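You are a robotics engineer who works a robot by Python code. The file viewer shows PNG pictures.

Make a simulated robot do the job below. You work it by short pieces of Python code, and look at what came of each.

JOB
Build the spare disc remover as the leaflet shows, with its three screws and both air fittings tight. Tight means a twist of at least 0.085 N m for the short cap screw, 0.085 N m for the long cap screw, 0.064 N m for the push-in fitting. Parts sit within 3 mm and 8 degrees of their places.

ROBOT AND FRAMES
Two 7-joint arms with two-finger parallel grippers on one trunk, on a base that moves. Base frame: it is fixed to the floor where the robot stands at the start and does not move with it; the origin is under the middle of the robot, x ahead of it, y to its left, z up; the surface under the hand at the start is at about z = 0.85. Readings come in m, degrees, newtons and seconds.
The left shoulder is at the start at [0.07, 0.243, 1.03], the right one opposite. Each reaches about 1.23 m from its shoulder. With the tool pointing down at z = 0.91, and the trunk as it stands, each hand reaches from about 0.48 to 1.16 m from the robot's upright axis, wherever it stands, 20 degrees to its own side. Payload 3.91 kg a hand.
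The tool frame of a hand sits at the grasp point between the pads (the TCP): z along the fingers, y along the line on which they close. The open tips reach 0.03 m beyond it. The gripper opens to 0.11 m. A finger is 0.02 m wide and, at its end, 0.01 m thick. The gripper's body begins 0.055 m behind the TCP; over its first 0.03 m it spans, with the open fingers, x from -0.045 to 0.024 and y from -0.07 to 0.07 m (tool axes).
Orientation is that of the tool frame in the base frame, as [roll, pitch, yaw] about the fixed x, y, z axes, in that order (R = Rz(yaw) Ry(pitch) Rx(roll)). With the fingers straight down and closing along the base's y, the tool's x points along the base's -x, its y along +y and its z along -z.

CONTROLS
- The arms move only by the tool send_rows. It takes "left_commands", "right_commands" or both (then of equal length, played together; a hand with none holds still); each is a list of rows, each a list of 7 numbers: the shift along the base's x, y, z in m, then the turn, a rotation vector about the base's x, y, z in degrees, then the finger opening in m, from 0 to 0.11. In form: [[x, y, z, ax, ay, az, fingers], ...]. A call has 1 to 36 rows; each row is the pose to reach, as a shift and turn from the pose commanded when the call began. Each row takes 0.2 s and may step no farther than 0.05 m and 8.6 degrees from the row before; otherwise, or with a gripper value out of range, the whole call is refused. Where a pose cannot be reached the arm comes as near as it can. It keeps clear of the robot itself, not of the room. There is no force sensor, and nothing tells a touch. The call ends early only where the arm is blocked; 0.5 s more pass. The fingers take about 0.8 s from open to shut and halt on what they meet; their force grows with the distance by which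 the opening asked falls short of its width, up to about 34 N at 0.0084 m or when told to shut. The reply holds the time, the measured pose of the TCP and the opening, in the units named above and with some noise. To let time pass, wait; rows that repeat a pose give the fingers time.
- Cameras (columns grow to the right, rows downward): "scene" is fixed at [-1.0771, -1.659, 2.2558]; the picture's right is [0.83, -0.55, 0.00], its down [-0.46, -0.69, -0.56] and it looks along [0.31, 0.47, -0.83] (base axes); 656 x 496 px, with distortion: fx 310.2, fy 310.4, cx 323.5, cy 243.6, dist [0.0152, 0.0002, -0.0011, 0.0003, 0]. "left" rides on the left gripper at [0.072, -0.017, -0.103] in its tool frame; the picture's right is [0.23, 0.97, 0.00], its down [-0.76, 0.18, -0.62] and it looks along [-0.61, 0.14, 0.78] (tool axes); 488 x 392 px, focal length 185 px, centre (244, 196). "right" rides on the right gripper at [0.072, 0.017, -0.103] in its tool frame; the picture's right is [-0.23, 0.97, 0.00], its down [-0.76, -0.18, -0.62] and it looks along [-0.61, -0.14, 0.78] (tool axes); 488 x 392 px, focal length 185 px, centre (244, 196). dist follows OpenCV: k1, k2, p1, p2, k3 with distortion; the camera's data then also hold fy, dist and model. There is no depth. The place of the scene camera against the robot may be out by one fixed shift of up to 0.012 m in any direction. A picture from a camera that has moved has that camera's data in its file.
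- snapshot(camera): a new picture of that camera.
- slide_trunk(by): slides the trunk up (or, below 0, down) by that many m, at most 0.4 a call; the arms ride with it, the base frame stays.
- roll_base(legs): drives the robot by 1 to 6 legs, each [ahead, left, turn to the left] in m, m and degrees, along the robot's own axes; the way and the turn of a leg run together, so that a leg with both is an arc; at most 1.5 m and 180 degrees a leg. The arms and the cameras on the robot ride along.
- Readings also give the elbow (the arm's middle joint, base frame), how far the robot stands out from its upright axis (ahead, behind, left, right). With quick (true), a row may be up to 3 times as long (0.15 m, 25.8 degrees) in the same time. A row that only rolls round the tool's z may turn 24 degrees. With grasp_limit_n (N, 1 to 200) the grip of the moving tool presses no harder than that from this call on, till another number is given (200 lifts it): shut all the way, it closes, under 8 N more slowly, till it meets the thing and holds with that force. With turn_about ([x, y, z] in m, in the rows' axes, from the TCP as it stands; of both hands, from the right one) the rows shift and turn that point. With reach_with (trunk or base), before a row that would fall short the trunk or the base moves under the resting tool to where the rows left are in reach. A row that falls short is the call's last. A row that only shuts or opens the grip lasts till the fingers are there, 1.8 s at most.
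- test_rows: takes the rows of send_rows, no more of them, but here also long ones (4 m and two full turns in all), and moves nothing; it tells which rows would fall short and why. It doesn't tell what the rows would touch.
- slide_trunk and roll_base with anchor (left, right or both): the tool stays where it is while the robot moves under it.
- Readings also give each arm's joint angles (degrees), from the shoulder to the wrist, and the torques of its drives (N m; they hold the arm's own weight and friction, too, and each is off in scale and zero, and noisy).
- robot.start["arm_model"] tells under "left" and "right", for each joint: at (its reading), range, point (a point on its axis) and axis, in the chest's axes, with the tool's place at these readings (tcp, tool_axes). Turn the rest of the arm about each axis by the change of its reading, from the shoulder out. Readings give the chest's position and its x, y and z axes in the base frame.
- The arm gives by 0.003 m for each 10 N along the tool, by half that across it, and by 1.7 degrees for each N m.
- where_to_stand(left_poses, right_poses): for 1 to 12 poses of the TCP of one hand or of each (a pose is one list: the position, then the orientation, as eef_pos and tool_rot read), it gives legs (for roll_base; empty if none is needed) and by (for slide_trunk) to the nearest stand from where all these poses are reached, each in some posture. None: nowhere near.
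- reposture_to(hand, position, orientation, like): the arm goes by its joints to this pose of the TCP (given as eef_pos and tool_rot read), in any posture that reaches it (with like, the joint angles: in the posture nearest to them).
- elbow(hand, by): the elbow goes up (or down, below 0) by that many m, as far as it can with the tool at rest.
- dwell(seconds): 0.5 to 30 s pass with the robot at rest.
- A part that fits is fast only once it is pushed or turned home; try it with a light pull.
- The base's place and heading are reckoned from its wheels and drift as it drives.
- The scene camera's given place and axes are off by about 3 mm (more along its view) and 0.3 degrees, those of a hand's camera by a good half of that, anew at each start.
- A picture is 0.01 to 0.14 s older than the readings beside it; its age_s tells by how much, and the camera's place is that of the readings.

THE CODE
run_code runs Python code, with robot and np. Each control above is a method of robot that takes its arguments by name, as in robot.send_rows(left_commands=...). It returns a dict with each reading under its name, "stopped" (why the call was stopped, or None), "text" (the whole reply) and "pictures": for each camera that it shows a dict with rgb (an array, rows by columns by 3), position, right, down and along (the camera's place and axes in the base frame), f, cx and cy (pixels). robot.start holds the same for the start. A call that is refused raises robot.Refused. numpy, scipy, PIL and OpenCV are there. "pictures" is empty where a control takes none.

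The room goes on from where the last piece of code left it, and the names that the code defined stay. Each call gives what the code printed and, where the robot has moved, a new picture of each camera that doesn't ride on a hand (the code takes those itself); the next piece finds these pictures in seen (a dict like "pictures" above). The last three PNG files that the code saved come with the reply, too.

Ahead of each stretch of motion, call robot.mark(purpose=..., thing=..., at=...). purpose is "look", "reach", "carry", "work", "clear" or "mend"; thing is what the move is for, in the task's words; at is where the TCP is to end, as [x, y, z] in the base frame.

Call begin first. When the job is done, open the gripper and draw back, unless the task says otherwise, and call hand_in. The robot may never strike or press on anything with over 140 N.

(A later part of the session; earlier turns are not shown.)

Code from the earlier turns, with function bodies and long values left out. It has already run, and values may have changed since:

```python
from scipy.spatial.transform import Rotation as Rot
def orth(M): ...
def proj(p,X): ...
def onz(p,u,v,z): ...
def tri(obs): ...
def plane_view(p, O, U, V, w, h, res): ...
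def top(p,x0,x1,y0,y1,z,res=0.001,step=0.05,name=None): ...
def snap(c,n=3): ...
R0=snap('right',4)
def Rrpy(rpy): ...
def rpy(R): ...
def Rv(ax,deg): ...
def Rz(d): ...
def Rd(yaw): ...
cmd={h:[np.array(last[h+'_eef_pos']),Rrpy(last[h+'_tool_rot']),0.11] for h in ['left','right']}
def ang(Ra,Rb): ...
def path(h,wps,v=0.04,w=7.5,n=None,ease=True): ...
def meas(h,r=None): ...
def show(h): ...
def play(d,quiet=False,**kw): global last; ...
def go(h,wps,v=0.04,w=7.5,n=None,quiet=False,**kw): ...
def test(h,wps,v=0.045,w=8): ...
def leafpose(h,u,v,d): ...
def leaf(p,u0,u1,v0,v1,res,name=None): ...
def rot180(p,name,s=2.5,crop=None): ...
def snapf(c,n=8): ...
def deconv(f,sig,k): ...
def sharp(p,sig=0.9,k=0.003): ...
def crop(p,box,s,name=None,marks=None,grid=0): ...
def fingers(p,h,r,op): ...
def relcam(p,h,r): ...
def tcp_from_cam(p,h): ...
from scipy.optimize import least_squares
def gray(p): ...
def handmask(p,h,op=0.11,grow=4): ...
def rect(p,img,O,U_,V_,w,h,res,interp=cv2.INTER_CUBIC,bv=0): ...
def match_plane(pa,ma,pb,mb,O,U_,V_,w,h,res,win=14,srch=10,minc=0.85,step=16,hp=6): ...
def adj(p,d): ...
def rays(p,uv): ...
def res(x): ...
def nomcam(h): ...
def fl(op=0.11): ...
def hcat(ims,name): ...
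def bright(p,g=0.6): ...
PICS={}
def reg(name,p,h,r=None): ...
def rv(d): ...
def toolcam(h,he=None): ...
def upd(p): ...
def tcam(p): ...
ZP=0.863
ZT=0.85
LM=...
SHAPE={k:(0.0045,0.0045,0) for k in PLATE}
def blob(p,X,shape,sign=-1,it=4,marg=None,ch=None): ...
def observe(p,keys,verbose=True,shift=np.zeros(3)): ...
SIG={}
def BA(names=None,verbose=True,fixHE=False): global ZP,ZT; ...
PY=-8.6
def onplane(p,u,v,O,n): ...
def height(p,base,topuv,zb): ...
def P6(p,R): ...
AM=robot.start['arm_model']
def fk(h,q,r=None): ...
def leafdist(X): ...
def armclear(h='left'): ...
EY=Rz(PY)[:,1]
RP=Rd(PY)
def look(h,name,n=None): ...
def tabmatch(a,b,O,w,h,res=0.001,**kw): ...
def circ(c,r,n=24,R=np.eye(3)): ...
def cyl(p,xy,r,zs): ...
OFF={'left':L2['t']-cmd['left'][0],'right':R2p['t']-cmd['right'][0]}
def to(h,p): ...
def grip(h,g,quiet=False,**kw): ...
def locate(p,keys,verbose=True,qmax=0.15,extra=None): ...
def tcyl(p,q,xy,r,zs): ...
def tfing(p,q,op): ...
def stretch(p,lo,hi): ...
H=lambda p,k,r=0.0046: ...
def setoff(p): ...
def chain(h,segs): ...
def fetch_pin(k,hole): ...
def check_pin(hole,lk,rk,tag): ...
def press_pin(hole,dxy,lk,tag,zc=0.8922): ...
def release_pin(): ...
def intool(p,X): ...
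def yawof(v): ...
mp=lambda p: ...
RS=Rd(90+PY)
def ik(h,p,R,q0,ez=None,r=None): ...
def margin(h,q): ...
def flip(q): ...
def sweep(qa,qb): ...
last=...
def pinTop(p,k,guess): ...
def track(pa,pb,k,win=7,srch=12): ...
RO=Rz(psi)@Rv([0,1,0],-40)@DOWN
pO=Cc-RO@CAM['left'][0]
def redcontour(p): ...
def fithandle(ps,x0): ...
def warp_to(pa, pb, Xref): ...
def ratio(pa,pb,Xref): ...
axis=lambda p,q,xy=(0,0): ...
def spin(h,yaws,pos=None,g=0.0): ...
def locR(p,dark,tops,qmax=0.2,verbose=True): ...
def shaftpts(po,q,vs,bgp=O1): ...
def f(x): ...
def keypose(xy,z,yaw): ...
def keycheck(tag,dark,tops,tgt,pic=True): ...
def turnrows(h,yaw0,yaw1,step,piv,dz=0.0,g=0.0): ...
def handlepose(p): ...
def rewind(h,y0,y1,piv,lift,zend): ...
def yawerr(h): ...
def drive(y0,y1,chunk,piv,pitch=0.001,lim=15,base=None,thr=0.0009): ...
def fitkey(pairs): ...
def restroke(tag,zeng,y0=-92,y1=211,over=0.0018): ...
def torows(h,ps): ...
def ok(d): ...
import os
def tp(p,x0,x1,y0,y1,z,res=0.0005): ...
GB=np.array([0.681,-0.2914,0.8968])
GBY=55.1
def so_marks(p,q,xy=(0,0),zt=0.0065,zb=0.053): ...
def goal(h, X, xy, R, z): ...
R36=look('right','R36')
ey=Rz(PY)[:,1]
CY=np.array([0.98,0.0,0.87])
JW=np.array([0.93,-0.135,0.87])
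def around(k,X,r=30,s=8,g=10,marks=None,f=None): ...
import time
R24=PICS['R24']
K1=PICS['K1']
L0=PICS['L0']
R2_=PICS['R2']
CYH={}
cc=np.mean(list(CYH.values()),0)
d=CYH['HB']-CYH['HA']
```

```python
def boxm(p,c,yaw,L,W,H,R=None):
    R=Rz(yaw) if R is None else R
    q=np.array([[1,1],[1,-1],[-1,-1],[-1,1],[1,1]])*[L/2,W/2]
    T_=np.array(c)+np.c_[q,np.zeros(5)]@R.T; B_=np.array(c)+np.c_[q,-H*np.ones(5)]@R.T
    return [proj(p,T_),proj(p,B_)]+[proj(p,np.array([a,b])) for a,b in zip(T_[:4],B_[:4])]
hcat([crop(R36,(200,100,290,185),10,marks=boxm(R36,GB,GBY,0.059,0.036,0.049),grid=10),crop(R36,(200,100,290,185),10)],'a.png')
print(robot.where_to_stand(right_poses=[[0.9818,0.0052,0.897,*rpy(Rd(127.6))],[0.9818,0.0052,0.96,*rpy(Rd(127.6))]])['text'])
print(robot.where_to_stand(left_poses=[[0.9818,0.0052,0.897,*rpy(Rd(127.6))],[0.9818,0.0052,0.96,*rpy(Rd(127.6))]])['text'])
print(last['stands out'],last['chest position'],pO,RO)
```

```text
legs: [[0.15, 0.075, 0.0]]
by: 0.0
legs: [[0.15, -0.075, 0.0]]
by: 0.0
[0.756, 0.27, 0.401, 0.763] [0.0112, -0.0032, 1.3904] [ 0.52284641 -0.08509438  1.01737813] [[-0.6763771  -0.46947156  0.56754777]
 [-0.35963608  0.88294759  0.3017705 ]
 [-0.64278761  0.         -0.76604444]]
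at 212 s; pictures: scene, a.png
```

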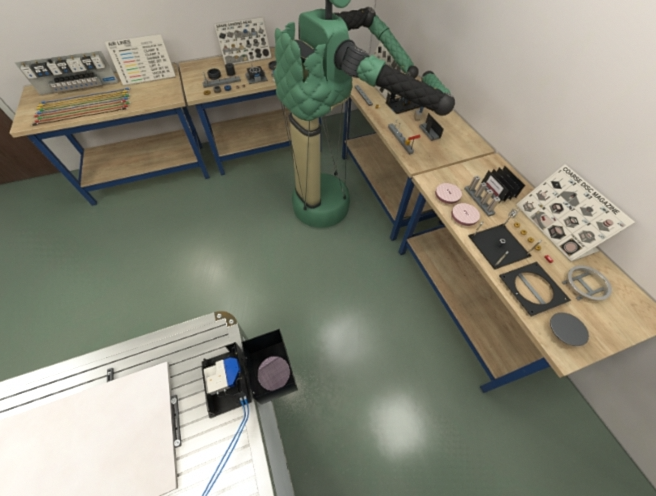

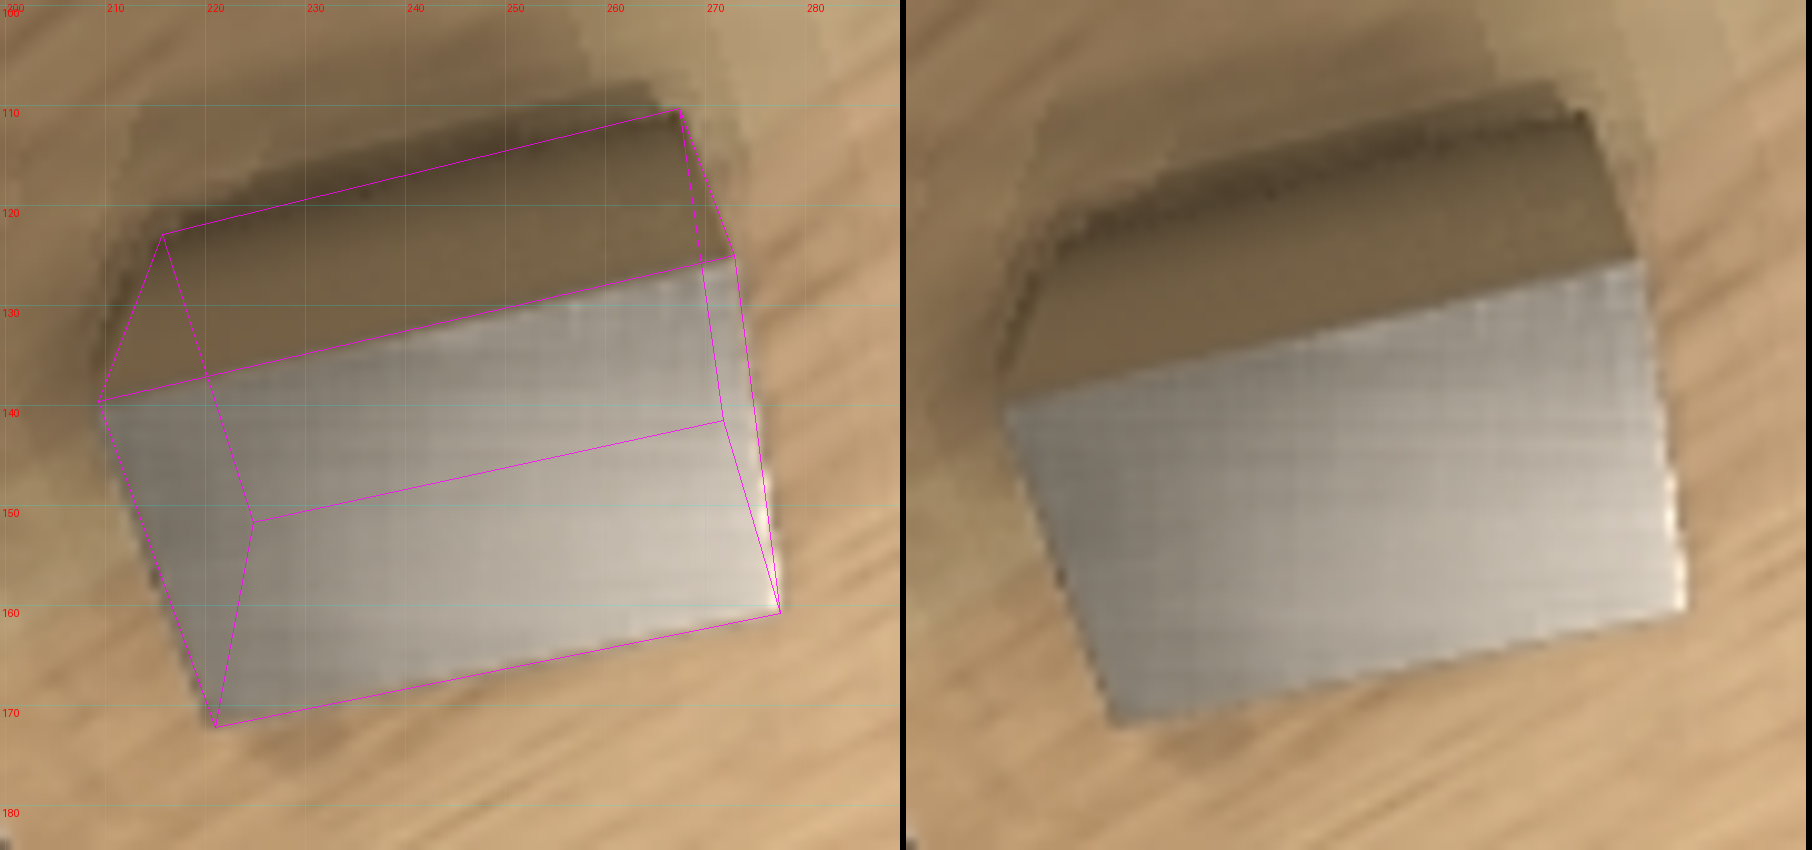

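```python
PO=np.array([0.79,-0.056])
def postm(p,PO=PO,r=0.008,z1=0.93,r2=0.0045,z2=0.94): return cyl(p,PO,r,[ZP,z1])+cyl(p,PO,r2,[z2])
ims=[]
for k in ['R29','O1','R2','R24']:
    ims.append(around(k,np.r_[PO,0.905],40,6,marks=postm(PICS[k]),f=bright))
hcat(ims,'a.png')
```

```text
at 212 s; pictures: a.png
```

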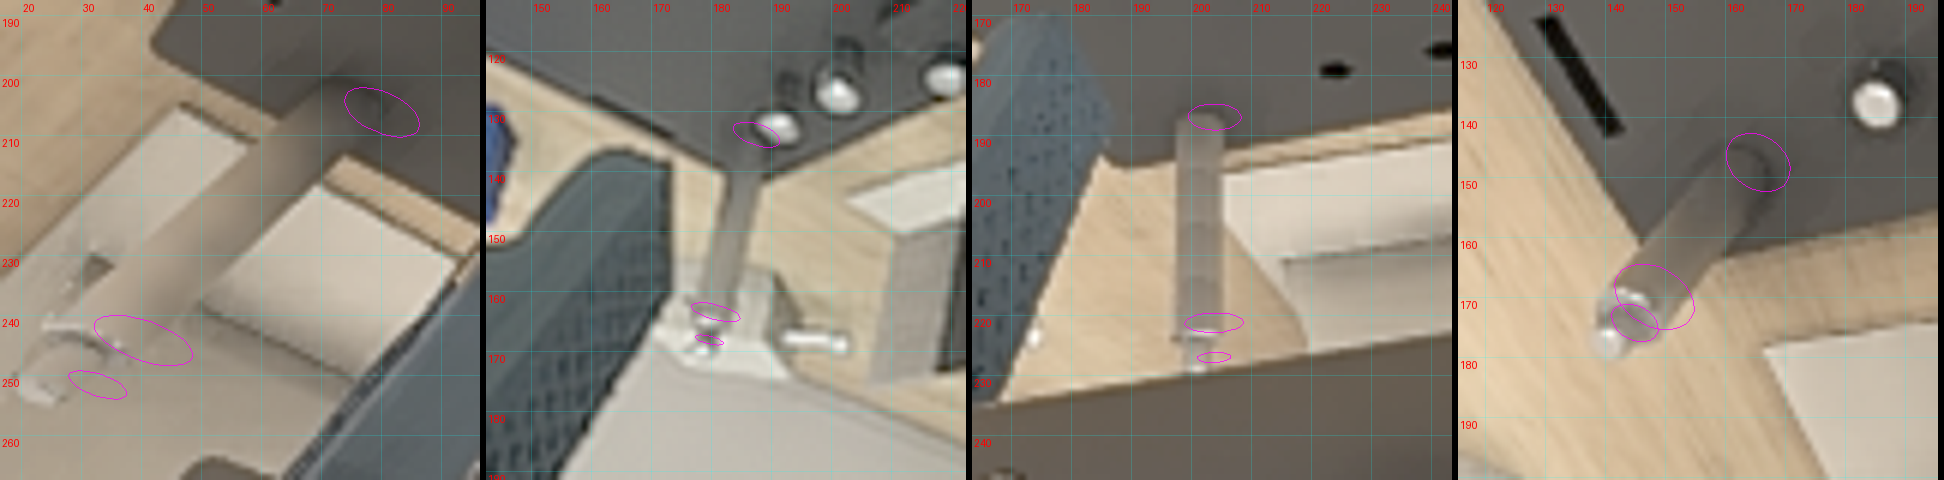

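```python
X,e=tri([(PICS['R29'],23,252.3),(PICS['O1'],178.3,169.8),(PICS['R2'],200.7,228.8),(PICS['R24'],140.4,177.6)]); print(X,e)
PO=X[:2].copy(); POZ=X[2]
def pc(X): X=np.array(X); return np.round(np.r_[Rz(PY)[:2,:2].T@X[:2],X[2:]]*1000,1)
for k in ['H1','H2','H3','H5','S1','S2','Q','W1','W2','W3']: print(k,pc(LM[k]))
print('post',pc(X))
hcat([around(k,np.r_[PO,0.905],40,6,marks=postm(PICS[k],PO,0.007,POZ-0.011,0.0035,POZ),f=bright) for k in ['R29','O1','R2','R24']],'a.png')
```

```text
[ 0.7962295  -0.05572199  0.94254725] [array([ 0.9, -0.8]), array([0.3, 0.2]), array([-0. ,  0.5]), array([-0.2, -0.3])]
H1 [746.9  50.6 863.3]
H2 [715.   50.9 863.3]
H3 [679.2  63.  863.3]
H5 [623.   63.2 863.3]
S1 [748.7 -18.4 863.3]
S2 [712.8 -18.2 863.3]
Q [640.8  -8.9 863.3]
W1 [780.5 -66.6 863.3]
W2 [656.9 -66.2 863.3]
W3 [821.3  32.8 862.7]
post [795.6  64.  942.5]
at 212 s; pictures: a.png
```

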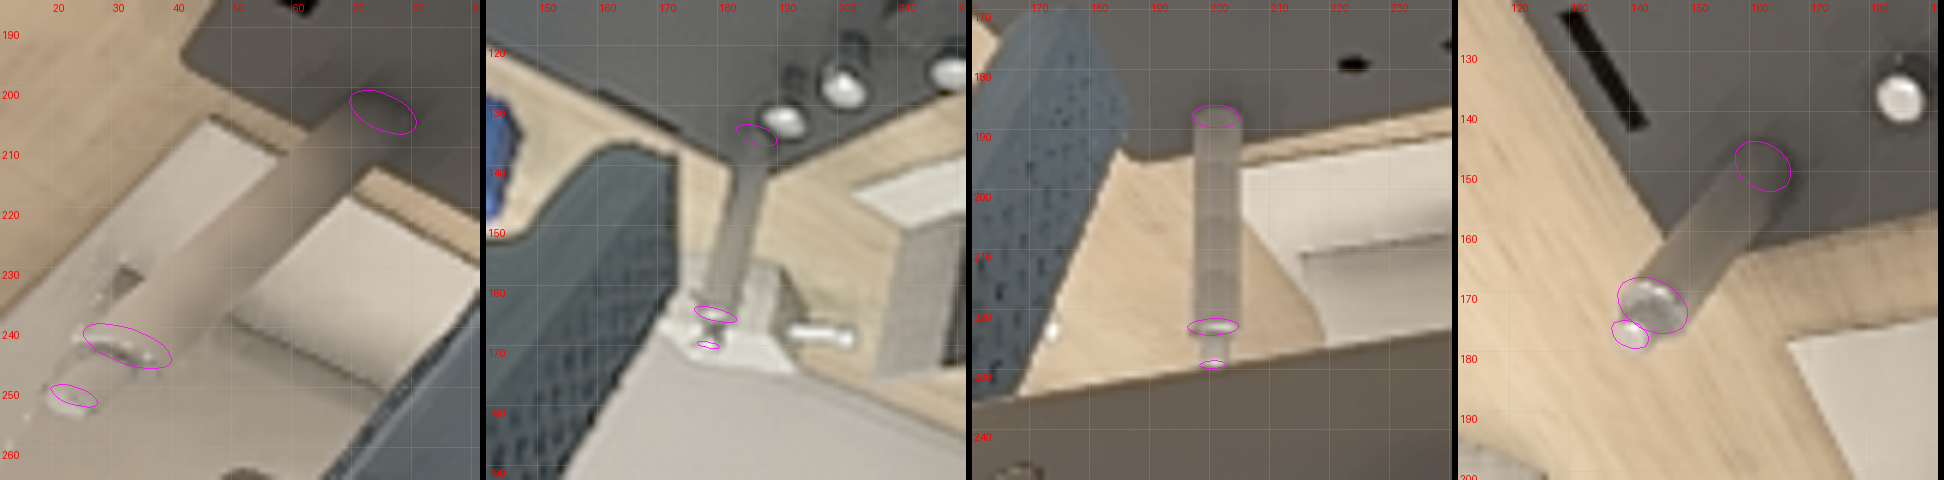

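```python
c,Rc,_=cmd['left']
robot.mark(purpose='clear',thing='second brass standoff',at=[*map(float,pO)])
play({'left':[(c+[0,0,0.007],Rc,0),(c+[0,0,0.007],Rc,0.036)]},quiet=True)
c=cmd['left'][0]
pl=chain('left',[([(c+[-0.002,0,0.042],RP)],dict(v=0.022,ease=False)),([([0.65,-0.12,0.985],Rv(EY,-8)@Rd(0),0.06),(pO,RO,0.11)],dict(v=0.035,w=6.5))])
OFF['right']=np.array([0.0012,-0.0010,-0.0006])
RG=Rd(GBY+90)
tg=to('right',np.r_[GB[:2],GB[2]+0.0085])
pr=[tuple(cmd['right'])]*5+path('right',[(np.r_[tg[:2],0.94],RG,0.078),(tg,RG,0.074)],v=0.014)
print(len(pl),len(pr))
robot.mark(purpose='reach',thing='grey block',at=[*map(float,tg)])
play(ok({'left':pl,'right':pr}))
R37=look('right','R37'); O7=look('left','O7')
locate(R37,'W1 W2 W3'.split(),qmax=0.25); print(setoff(R37), intool(R37,GB))
hcat([crop(R37,(130,60,400,260),4,marks=boxm(R37,GB,GBY,0.0595,0.036,0.049)),crop(bright(O7),(60,20,300,220),4)],'a.png')
```

```text
12 10
left pos [ 0.5231 -0.0866  1.0217] err mm [ 0.3 -1.5  4.3] rot err [ 0.1  0.1 -0.1] open 0.1097 q [94.7, 3.9, -121.1, 124.4, -123.3, 98.3, -25.7] t 216.1
right pos [ 0.6803 -0.2897  0.9072] err mm [0.5 0.7 1.3] rot err [ 0.  -0.1  0.1] open 0.0744 q [64.0, 55.3, -89.2, 109.0, 68.4, -75.4, -88.8] t 216.1
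 skip W2 1.32
R37 d [ 0.7   0.25  0.07 -0.02  0.01 -0.05] t [ 682.1 -289.9  906.8] {'W1': 0.06, 'W3': 0.07}
[2.3 0.5 0.9] [-1.68546663e-05  1.85208619e-03  9.97198347e-03]
at 216 s; pictures: scene
```

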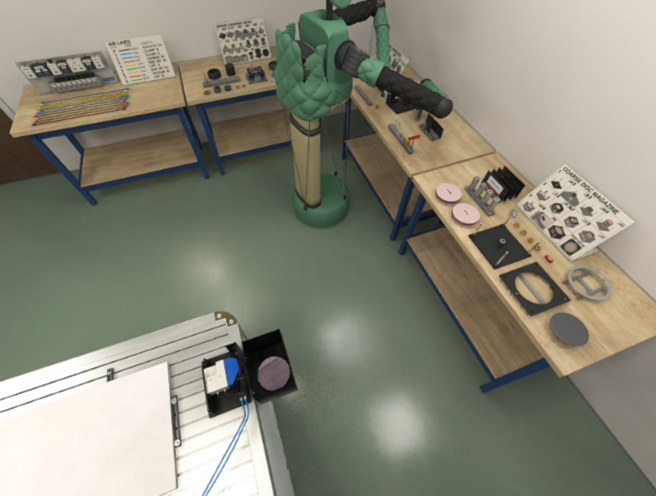

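View /workdir/runs/start0/a.png

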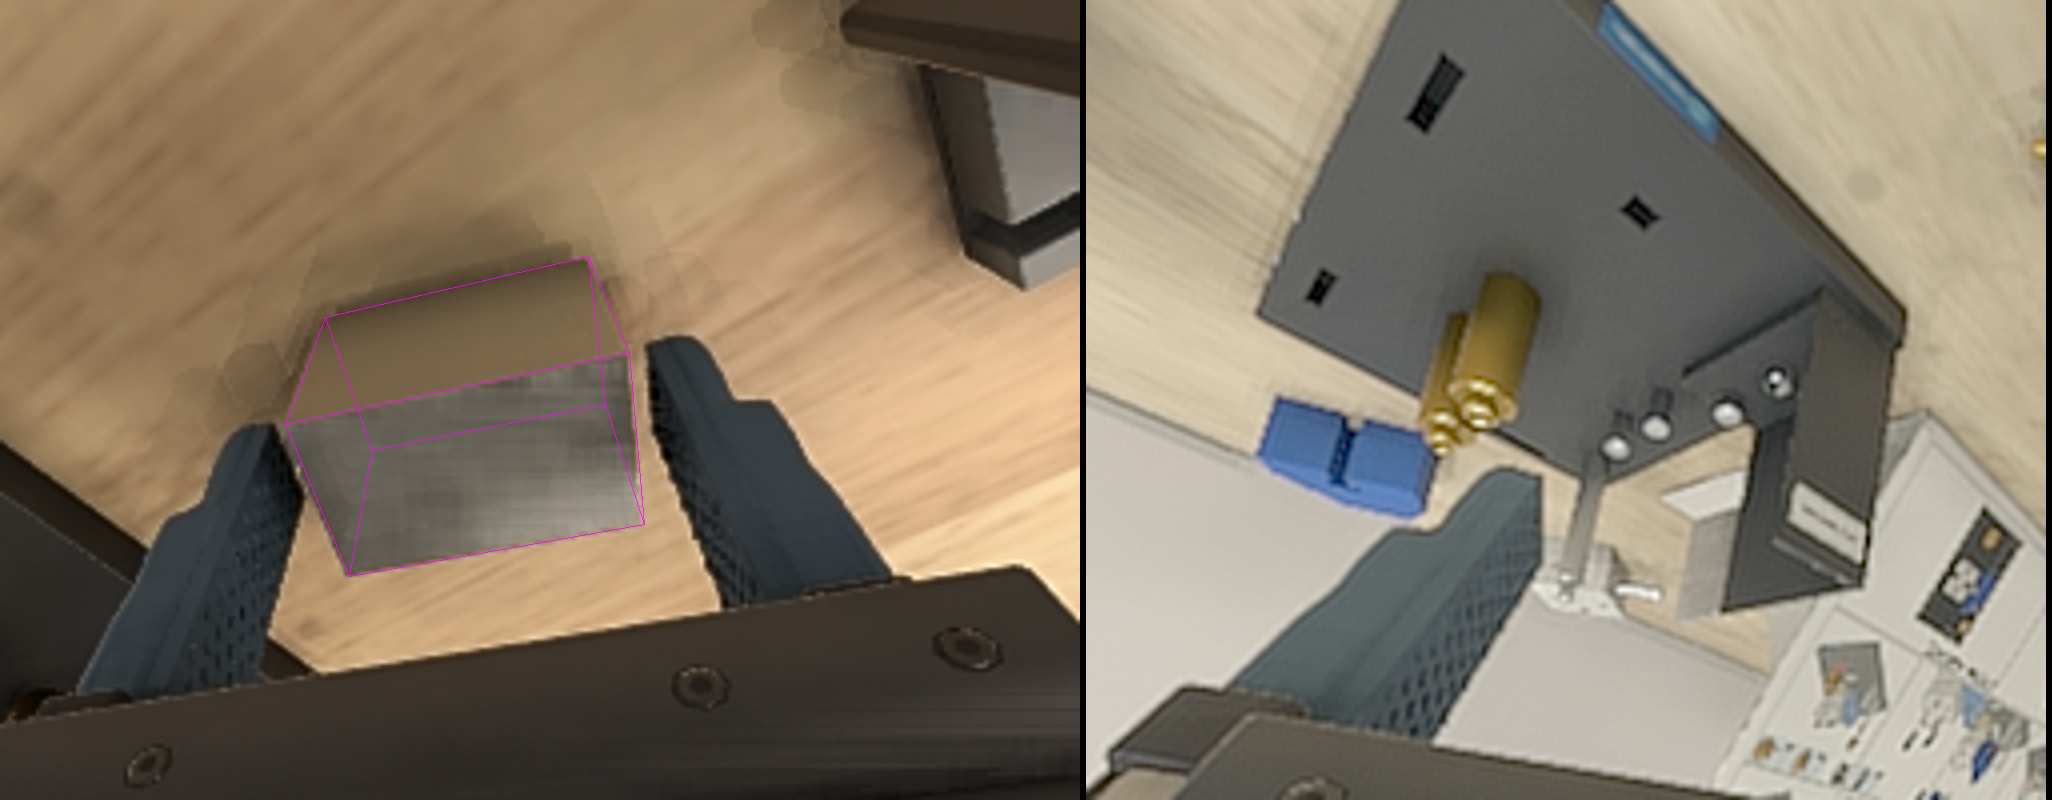

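```python
c=cmd['right'][0]+RG@np.array([0,0.0015,0])
play({'right':[(c,RG,0.064),(c,RG,0.0)]})
R38=look('right','R38'); locate(R38,'W1 W3'.split(),qmax=0.25)
HC=(LM['H1']+LM['H2'])/2
OFF['right']=np.array([0.001,0.0005,0.0005])
g0=to('right',np.r_[HC[:2],0.943])
pr=chain('right',[([(c+[0,0,0.02],)],dict(v=0.011,ease=False)),
  ([(c+[0.005,0.02,0.06],Rd(138)),([0.712,-0.17,0.992],Rd(104)),([0.727,-0.085,0.99],Rd(83)),(g0+[0,-0.003,0.03],RS),(g0+[0,0,0.012],RS)],dict(v=0.03,w=7.5,ease=False)),([(g0,)],dict(v=0.007,ease=False))])
robot.mark(purpose='carry',thing='grey block',at=[*map(float,HC[:2]),0.922])
play(ok({'right':pr}))
R39=look('right','R39'); O8=look('left','O8')
hcat([crop(bright(R39),(60,0,400,260),3,marks=[proj(R39,LM[k]) for k in ['W1','W2','W3','Q','T1','T2','T3']]),crop(bright(O8),(130,60,280,220),6)],'a.png')
```

```text
right pos [ 0.6791 -0.291   0.907 ] err mm [0.2 0.6 1.1] rot err [0.3 0.1 0.2] open 0.0595 q [63.9, 55.6, -89.1, 109.1, 68.4, -75.3, -89.0] t 217.2
R38 d [ 0.62 -0.36 -0.16 -0.03  0.01 -0.13] t [ 680.1 -292.1  906.6] {'W1': 0.09, 'W3': 0.12}
right pos [ 0.7302 -0.0591  0.9425] err mm [0.9 0.5 0. ] rot err [ 0.3 -0.   0.3] open 0.0595 q [63.6, 32.8, -83.2, 101.0, 66.4, -86.3, -14.1] t 220.6
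at 221 s; pictures: scene, a.png
```

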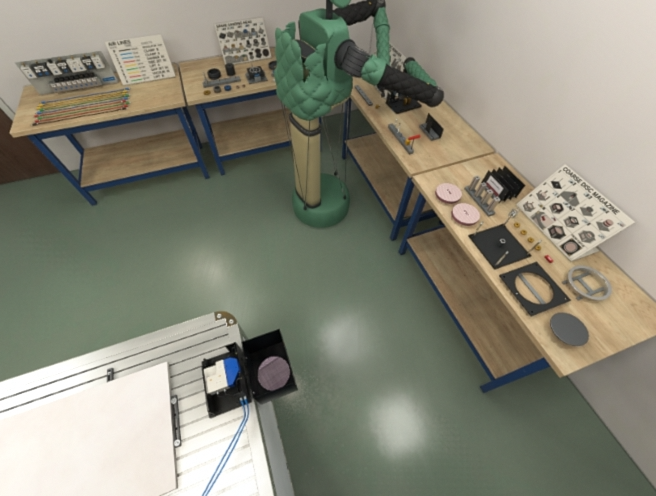

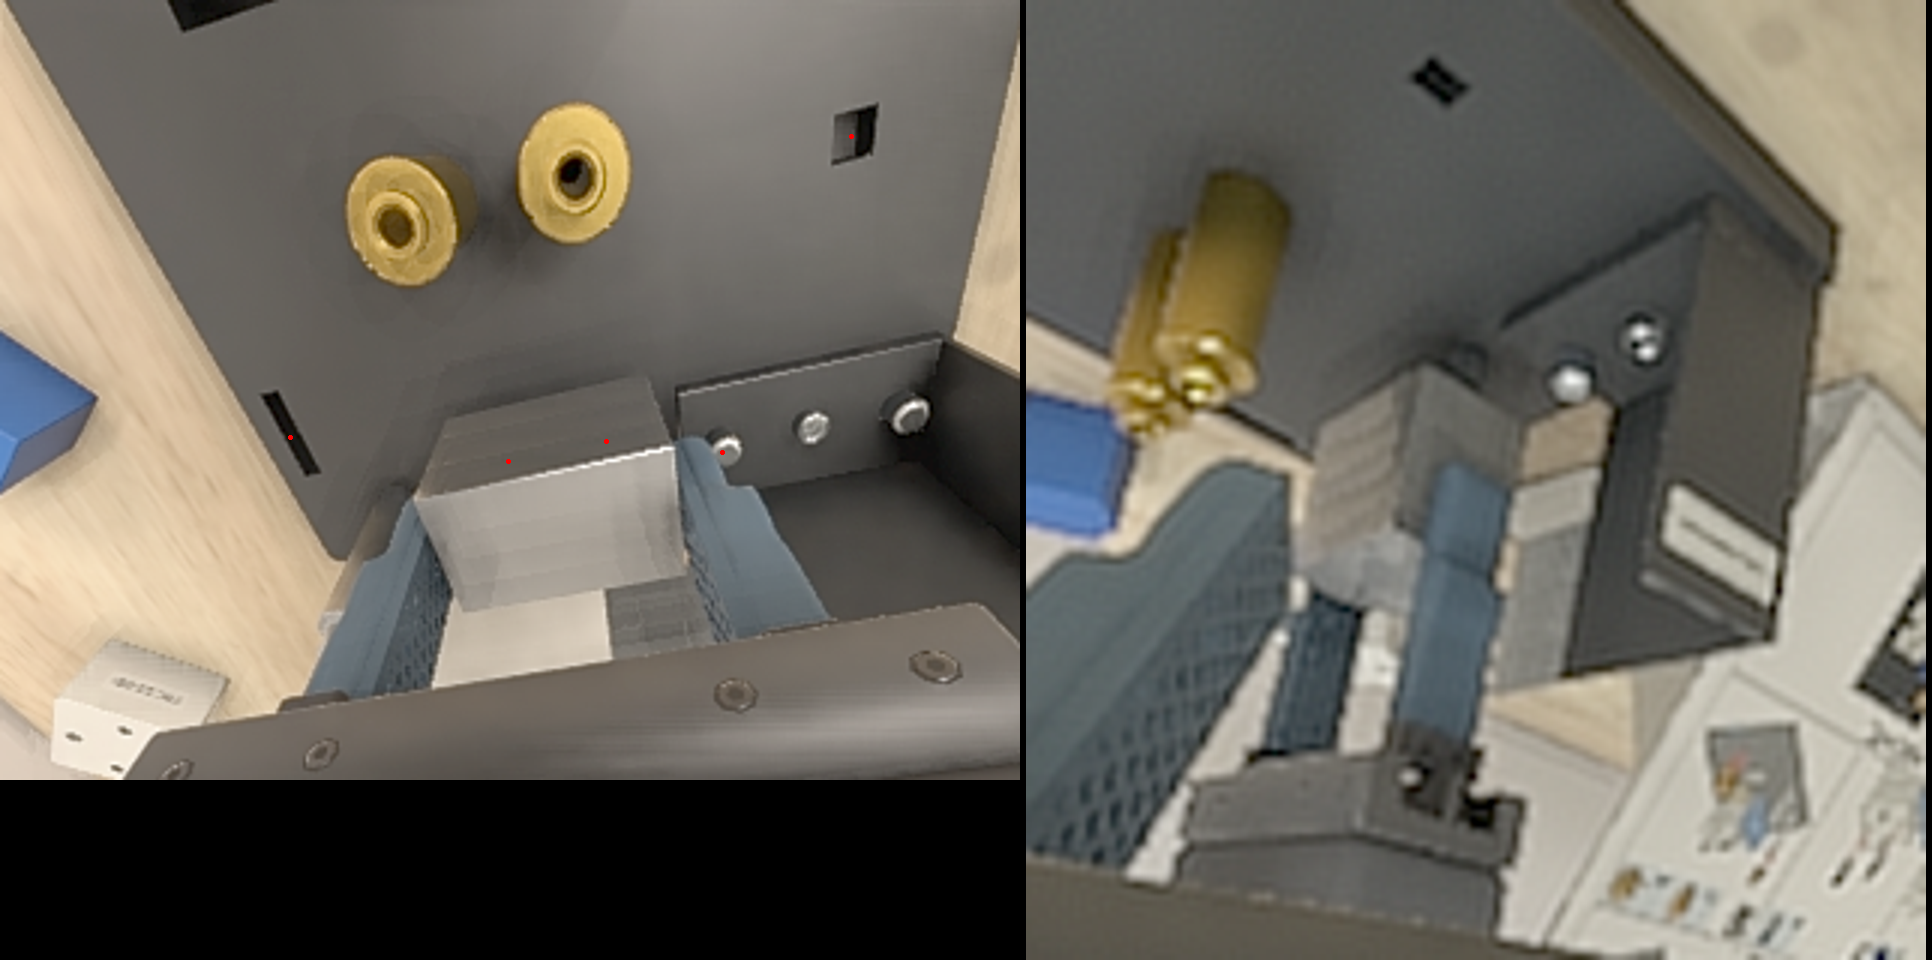

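```python
from scipy.ndimage import map_coordinates, gaussian_filter
def edgepts(p,segs,srch=2.5,stepx=1.5,minG=2.0,trim=0.12):
    F=p.get('flt',p['rgb']).astype(np.float32); F=255*(np.clip(F,0,255)/255)**0.8; out=[]
    for si,sg in enumerate(segs):
        a,b=proj(p,np.array(sg[:2])); L=np.linalg.norm(b-a)
        if L<0.3: continue
        t=(b-a)/L; nrm=np.array([-t[1],t[0]]); m=max(1,int(L/stepx))
        fs=[0.5] if m==1 else np.linspace(trim,1-trim,m)
        for f in fs:
            q=a+(b-a)*f
            if not(3<q[0]<484 and 3<q[1]<388): continue
            s=np.arange(-srch-.5,srch+.51,0.1); pr=0
            for o in ((-0.7,0,0.7) if m>1 else (0,)):
                P=q+o*t+s[:,None]*nrm
                pr=pr+np.stack([map_coordinates(F[...,c],[P[:,1],P[:,0]],order=1) for c in range(3)],1)
            pr/=(3 if m>1 else 1)
            G=np.linalg.norm(pr[10:]-pr[:-10],axis=1); ss=s[5:-5]; i=G.argmax()
            if G[i]<minG or i==0 or i==len(G)-1: continue
            w=np.clip(G-0.6*G[i],0,None)*(abs(ss-ss[i])<1.2)
            out.append((si,q+nrm*(w@ss)/w.sum(),min(G[i]/15,1)))
    return out
def edgefit(views,x0,sig,it=3,srch=(3,2,1.5),verbose=True,fs=0.3):
    """views: list of (pic, model(x)->segs)"""
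    x=np.array(x0,float); x0=x.copy(); sig=np.array(sig,float)
    for k in range(it):
        E=[edgepts(p,m(x),srch[min(k,len(srch)-1)]) for p,m in views]
        def f(z):
            r=[]
            for (p,m),e in zip(views,E):
                if not e: continue
                S=proj(p,np.array([s[:2] for s in m(x0+z*sig)])); idx=[a[0] for a in e]; Qp=np.array([a[1] for a in e]); w=np.array([a[2] for a in e])
                A=S[idx,0];T=S[idx,1]-A;T/=np.linalg.norm(T,axis=1)[:,None]
                r.append(w*((Qp-A)[:,0]*T[:,1]-(Qp-A)[:,1]*T[:,0]))
            return np.r_[np.concatenate(r),z*0.3]
        s=least_squares(f,(x-x0)/sig,loss='soft_l1',f_scale=fs); x=x0+s.x*sig
    if verbose: print('edgefit n',[len(e) for e in E],'med res %.2f'%np.median(abs(s.fun[:-len(x)])))
    return x
def poly(P): P=np.array(P); return [(a,b) for a,b in zip(P[:-1],P[1:])]
def segm(p,segs): return [proj(p,np.array(s[:2])) for s in segs]
def fitcirc(p,X,r,dr=0.001,n=40,verbose=False):
    x=edgefit([(p,lambda x:poly(circ([x[0],x[1],X[2]],x[2],n)))],[X[0],X[1],r],[0.003,0.003,dr],verbose=verbose); return np.r_[x[:2],X[2]],x[2]
def fitrect(p,X,a,b,yaw=PY,da=0.001,verbose=False):
    def m(x): return poly(np.r_[x[:2],X[2]]+np.c_[np.array([[1,1],[1,-1],[-1,-1],[-1,1],[1,1]])*x[2:4],np.zeros(5)]@Rz(yaw).T)
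    x=edgefit([(p,m)],[X[0],X[1],a,b],[0.003,0.003,da,da],verbose=verbose); return np.r_[x[:2],X[2]],x[2:]
print(SHAPE, SIG)
ZS=ZP+0.0465
for k in ['S1','S2']:
    X,r=fitcirc(R39,np.r_[LM[k][:2],ZS],0.0107); print(k,pc(X),r)
X,ab=fitrect(R39,LM['Q'],0.005,0.005); print('Q',pc(X),ab); qq=proj(R39,X)
X,ab=fitrect(R39,LM['W3'],0.003,0.015); print('W3',pc(X),ab)
for k in ['T3','T5']:
    b=blob(R39,LM[k],SHAPE[k],sign=1); print(k,pc(LM[k]),pc(b[0]))
```

```text
{'H1': (0.0045, 0.0045, 0), 'H2': (0.0045, 0.0045, 0), 'H3': (0.0045, 0.0045, 0), 'H4': (0.003, 0.003, 0), 'H5': (0.0045, 0.0045, 0), 'S1': (0.0055, 0.0055, 0), 'S2': (0.0055, 0.0055, 0), 'Q': (0.0065, 0.0065, 0), 'W1': (0.016, 0.003, 1), 'W2': (0.016, 0.003, 1), 'W3': (0.003, 0.016, 1), 'T1': (0.0045, 0.0045, 0), 'T2': (0.0045, 0.0045, 0), 'T3': (0.0045, 0.0045, 0), 'T5': (0.0045, 0.0045, 0)} {'SA': 0.6, 'SB': 0.6, 'T1': 0.25, 'T2': 0.25, 'T3': 0.25, 'T5': 0.25, 'SS': 0.3, 'LS1': 0.3, 'LS2': 0.3, 'F1': 0.3, 'F2': 0.3}
S1 [748.2 -18.7 909.8] 0.011010627909698022
S2 [712.3 -18.6 909.8] 0.010795442885331623
Q [640.1  -9.1 863.3] [0.0051523  0.00512055]
W3 [820.3  32.3 862.7] [0.00302774 0.01522155]
T3 [679.2  63.  879.1] [677.9  61.5 879.1]
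T5 [623.   63.2 879.1] [623.2  62.1 879.1]
at 221 s; pictures: none, as the robot has not moved
```

```python
LM['U1']=np.r_[LM['S1'][:2],ZS]; LM['U2']=np.r_[LM['S2'][:2],ZS]
GEO={'U1':('c',0.0109),'U2':('c',0.0109),'Q':('r',0.0051,0.0051),'W3':('r',0.003,0.0152),'W1':('r',0.0152,0.003),'W2':('r',0.0152,0.003)}
def locE(p,keys,tops='',verbose=True):
    for rnd in range(2):
        ex={}
        for k in keys.split():
            g=GEO[k]; uv=proj(p,LM[k])
            if not(3<uv[0]<484 and 3<uv[1]<300): continue
            try: X=fitcirc(p,LM[k],g[1],0.0003)[0] if g[0]=='c' else fitrect(p,LM[k],g[1],g[2],yaw=(g[3] if len(g)>3 else PY),da=0.0003)[0]
            except Exception as e: print('fail',k); continue
            ex[k]=proj(p,X)
        for k in tops.split():
            b=blob(p,LM[k],SHAPE[k],sign=1)
            if b is not None and np.linalg.norm(b[0]-LM[k])<0.004: ex[k]=b[1]
        locate(p,[],extra=ex,verbose=verbose and rnd==1)
    return p
locE(R39,'U1 U2 Q W3'); print(setoff(R39))
def boxP(x,L,W,H):
    R=Rz(x[3])@Rot.from_rotvec(np.radians([x[4],x[5],0])).as_matrix()
    q=np.array([[1,1],[1,-1],[-1,-1],[-1,1]])*[L/2,W/2]
    return x[:3]+np.c_[q,np.zeros(4)]@R.T, x[:3]+np.c_[q,-H*np.ones(4)]@R.T
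def blocksegs(x,L=0.0598,W=0.036,H=0.049):
    T_,B_=boxP(x,L,W,H); return [(T_[0],T_[3]),(T_[1],T_[2]),(B_[1],B_[2]),(T_[1],B_[1]),(T_[2],B_[2]),(T_[0],T_[1]),(T_[2],T_[3])]
# size on the table (R37), then pose in hand
xs=edgefit([(R37,lambda x:blocksegs(np.r_[x[:2],ZT+x[5],x[2],0,0],x[3],x[4],x[5])),(R36,lambda x:blocksegs(np.r_[x[:2],ZT+x[5],x[2],0,0],x[3],x[4],x[5]))],[GB[0],GB[1],GBY,0.06,0.036,0.049],[.003,.003,2,.002,.002,.002]); print(xs)
BL,BW,BH=xs[3:]
xb=edgefit([(R39,lambda x:blocksegs(x,BL,BW,BH))],[HC[0],HC[1],R39['t'][2]-0.0098,PY,0,0],[.003,.003,.0006,1,1,.3]); print(pc(xb[:3]),xb[3:],pc(HC))
Bc=boxP(xb,BL,BW,BH)[1].mean(0); print('bottom',pc(Bc),'in tool',intool(R39,Bc))
hcat([crop(bright(R39),(185,110,305,215),8,marks=segm(R39,blocksegs(xb,BL,BW,BH))),crop(bright(R37),(185,110,305,215),8,marks=segm(R37,blocksegs(np.r_[xs[:2],ZT+xs[5],xs[2],0,0],BL,BW,BH)))],'a.png')
```

```text
R39 d [ 0.41  0.32  0.24 -0.07 -0.13  0.04] t [730.3 -60.2 941.9] {'U1': 0.13, 'U2': 0.16, 'Q': 0.15, 'W3': 0.16}
[ 1.  -0.5 -0.6]
edgefit n [223, 164] med res 0.20
[ 6.81458334e-01 -2.91086430e-01  5.51816229e+01  5.98144707e-02
  3.54240339e-02  4.96474084e-02]
edgefit n [245] med res 0.12
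[731.3  48.8 933.3] [-8.13049731  0.72619644  0.47896307] [731.   50.8 863.3]
bottom [730.9  49.4 883.6] in tool [0.00057374 0.0002682  0.05828997]
at 221 s; pictures: a.png
```

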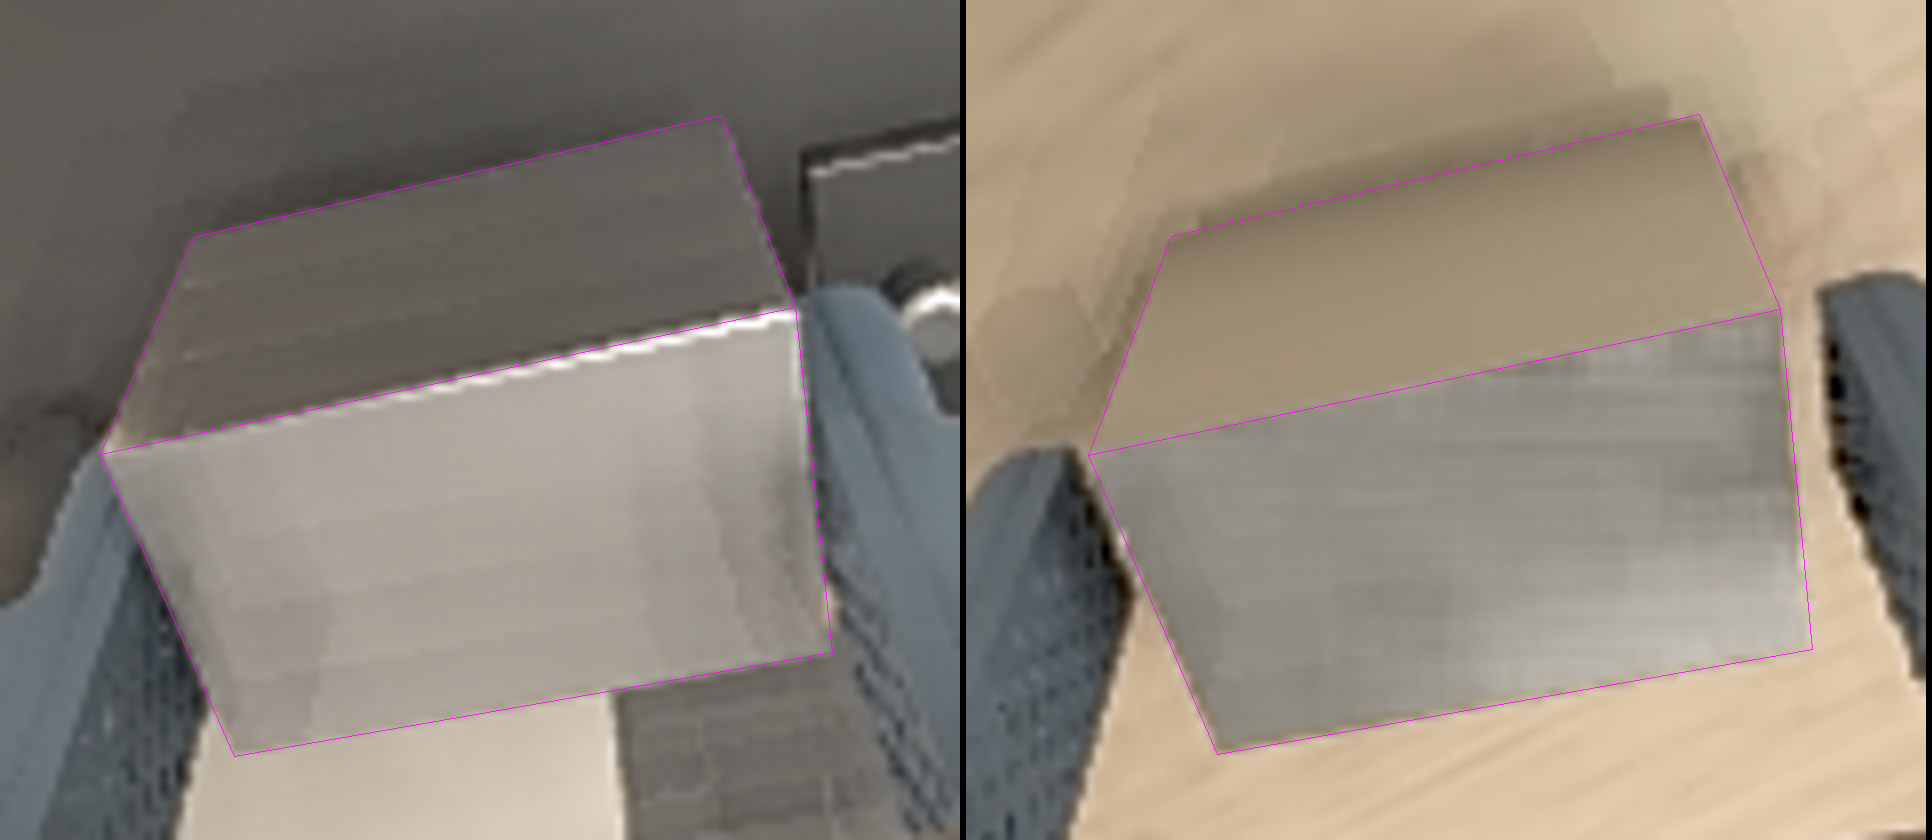

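```python
c=cmd['right'][0]+ey*0.0014; RB=Rd(80.9)
play({'right':[(c+[0,0,-z],RB,0) for z in (0.0015,0.0035,0.006,0.008)]})
def chk(name,keys='U1 U2 Q W3',h='right',tops=''):
    p=look(h,name); locE(p,keys,tops); print('t',pc(p['t']),'give',pc(p['t']-cmd[h][0]-OFF[h]),last[h+'_joint torques']); return p
R40=chk('R40')
```

```text
right pos [ 0.7303 -0.0588  0.934 ] err mm [ 0.8 -0.6 -0.5] rot err [0.3 0.1 0.3] open 0.0595 q [63.1, 32.6, -83.3, 100.5, 66.0, -85.8, -13.8] t 221.7
R40 d [-0.39  0.22  0.06 -0.08 -0.12  0.  ] t [730.2 -59.3 934.1] {'U1': 0.11, 'U2': 0.15, 'Q': 0.14, 'W3': 0.15}
t [730.8  50.6 934.1] give [-0.3 -0.6  0.1] [48.69, 1.9, 16.27, 9.9, 0.39, 0.06, 0.42]
at 222 s; pictures: scene
```

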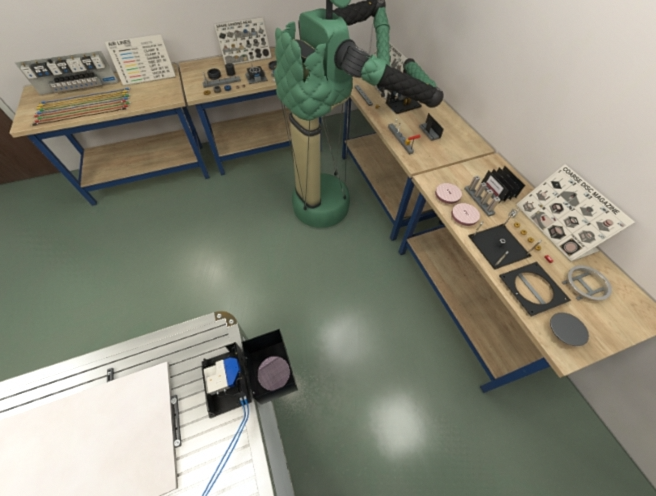

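```python
c=cmd['right'][0]
robot.mark(purpose='work',thing='grey block',at=[*map(float,HC[:2]),0.9216])
play({'right':[(c+[0,0,-z],RB,0) for z in (0.004,0.008,0.012,0.0155,0.019)]})
R41=chk('R41'); O9=look('left','O9')
xb=edgefit([(R41,lambda x:blocksegs(x,BL,BW,BH))],[HC[0],HC[1],R41['t'][2]-0.0087,PY,0,0],[.003,.003,.001,1,1,.3]); print(pc(xb[:3]),xb[3:],pc(boxP(xb,BL,BW,BH)[1].mean(0)))
hcat([crop(bright(R41),(185,110,305,215),8,marks=segm(R41,blocksegs(np.r_[HC[:2],ZP+BH,PY,0,0],BL,BW,BH))),crop(bright(O9),(160,90,240,190),9)],'a.png')
```

```text
right pos [ 0.7302 -0.0593  0.92  ] err mm [ 0.7 -1.1  4.5] rot err [ 0.1 -0.2  0.3] open 0.0595 q [62.3, 32.3, -83.6, 99.6, 64.9, -85.1, -14.0] t 223.0
R41 d [-0.46  0.27  0.78 -0.1  -0.14 -0.06] t [730.  -58.5 921. ] {'U1': 0.12, 'U2': 0.19, 'Q': 0.11, 'W3': 0.2}
t [730.5  51.4 921. ] give [-0.6  0.2  6. ] [38.79, 2.95, 8.19, 7.05, 0.48, 0.21, 0.51]
edgefit n [245] med res 0.13
[730.7  50.3 912.5] [-8.6141871   0.7194422  -0.01363739] [730.7  51.  862.8]
at 223 s; pictures: scene, a.png
```

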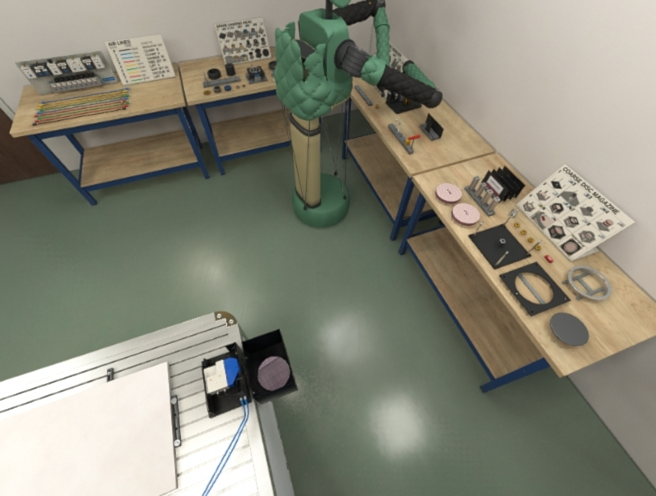

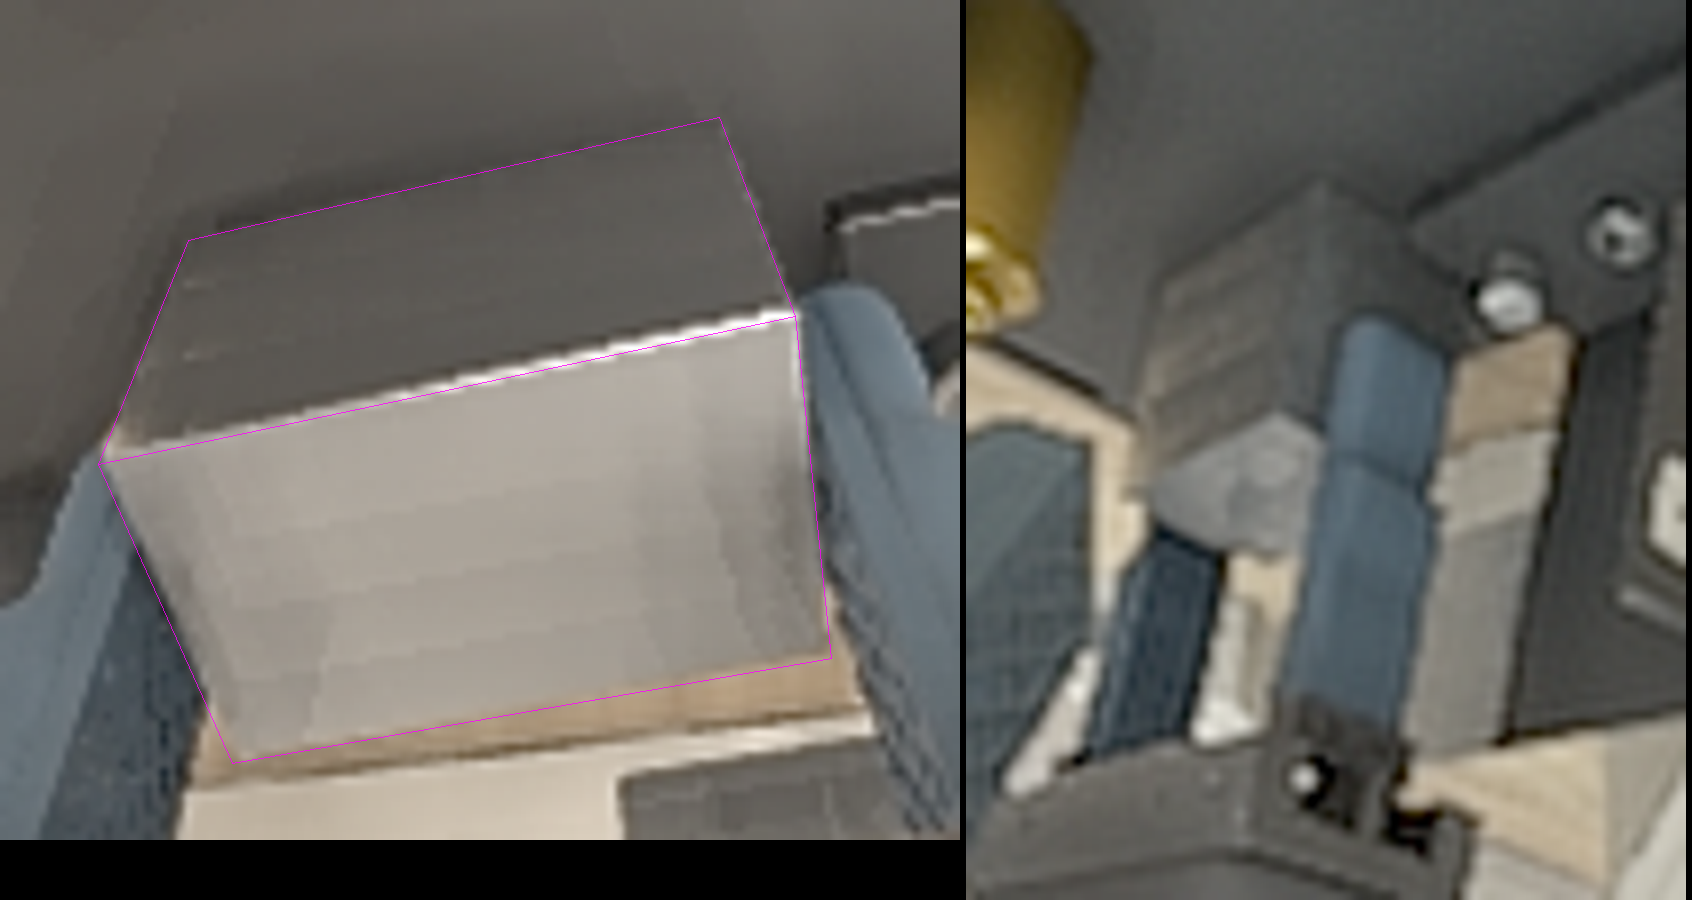

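```python
CYC=np.array([0.9818,0.0052,0.8855]); CYY=127.6
q=np.array(last['right_joint angles']); pts,_=fk('right',q); print(np.round(pts,3))
for z in (0.895,0.96):
    s=ik('right',np.r_[CYC[:2],z],Rd(CYY),q); print(np.round(s[0],1),round(s[1],2),s[2])
print(AM['right']['range'])
c=cmd['right'][0]
r=test('right',[(c+[0,0,0.08],RB,0.07),([0.85,-0.06,1.0],Rd(100)),(np.r_[CYC[:2],0.96],Rd(CYY)),(np.r_[CYC[:2],0.895],Rd(CYY))])
```

```text
[[ 0.073 -0.155  1.391]
 [ 0.073 -0.242  1.391]
 [ 0.195 -0.328  1.328]
 [ 0.497 -0.5    1.174]
 [ 0.59  -0.368  1.145]
 [ 0.723 -0.056  1.118]
 [ 0.723 -0.056  1.063]
 [ 0.725 -0.056  0.928]]
[ 68.7   6.8 -82.9  44.8  71.9 -78.1 -89.1] 0.0 [ 0.57925276 -0.26974703  1.19913555]
[ 71.8   9.3 -82.1  50.7  73.  -82.3 -86.4] 0.0 [ 0.58733545 -0.29320118  1.22754566]
[[-66.0, 170.0], [-23.0, 147.0], [-147.0, 147.0], [2.0, 144.0], [-164.0, 164.0], [-115.0, 115.0], [-172.0, 172.0]]
every row is in reach
at 223 s; pictures: scene
```

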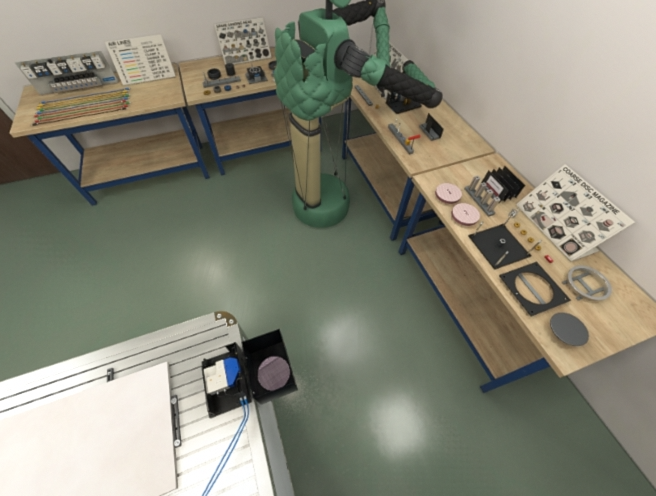

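```python
ims=[]
for k in ['L0','R24','R2']:
    ims.append(top(PICS[k],0.85,1.2,-0.25,0.15,ZT,0.00065,0.05))
hcat(ims,'a.png')
hcat([crop(bright(PICS['O1']),(0,0,488,392),2),crop(bright(PICS['Ok5']),(0,0,488,392),2)],'b.png')
```

```text
at 223 s; pictures: a.png, b.png
```

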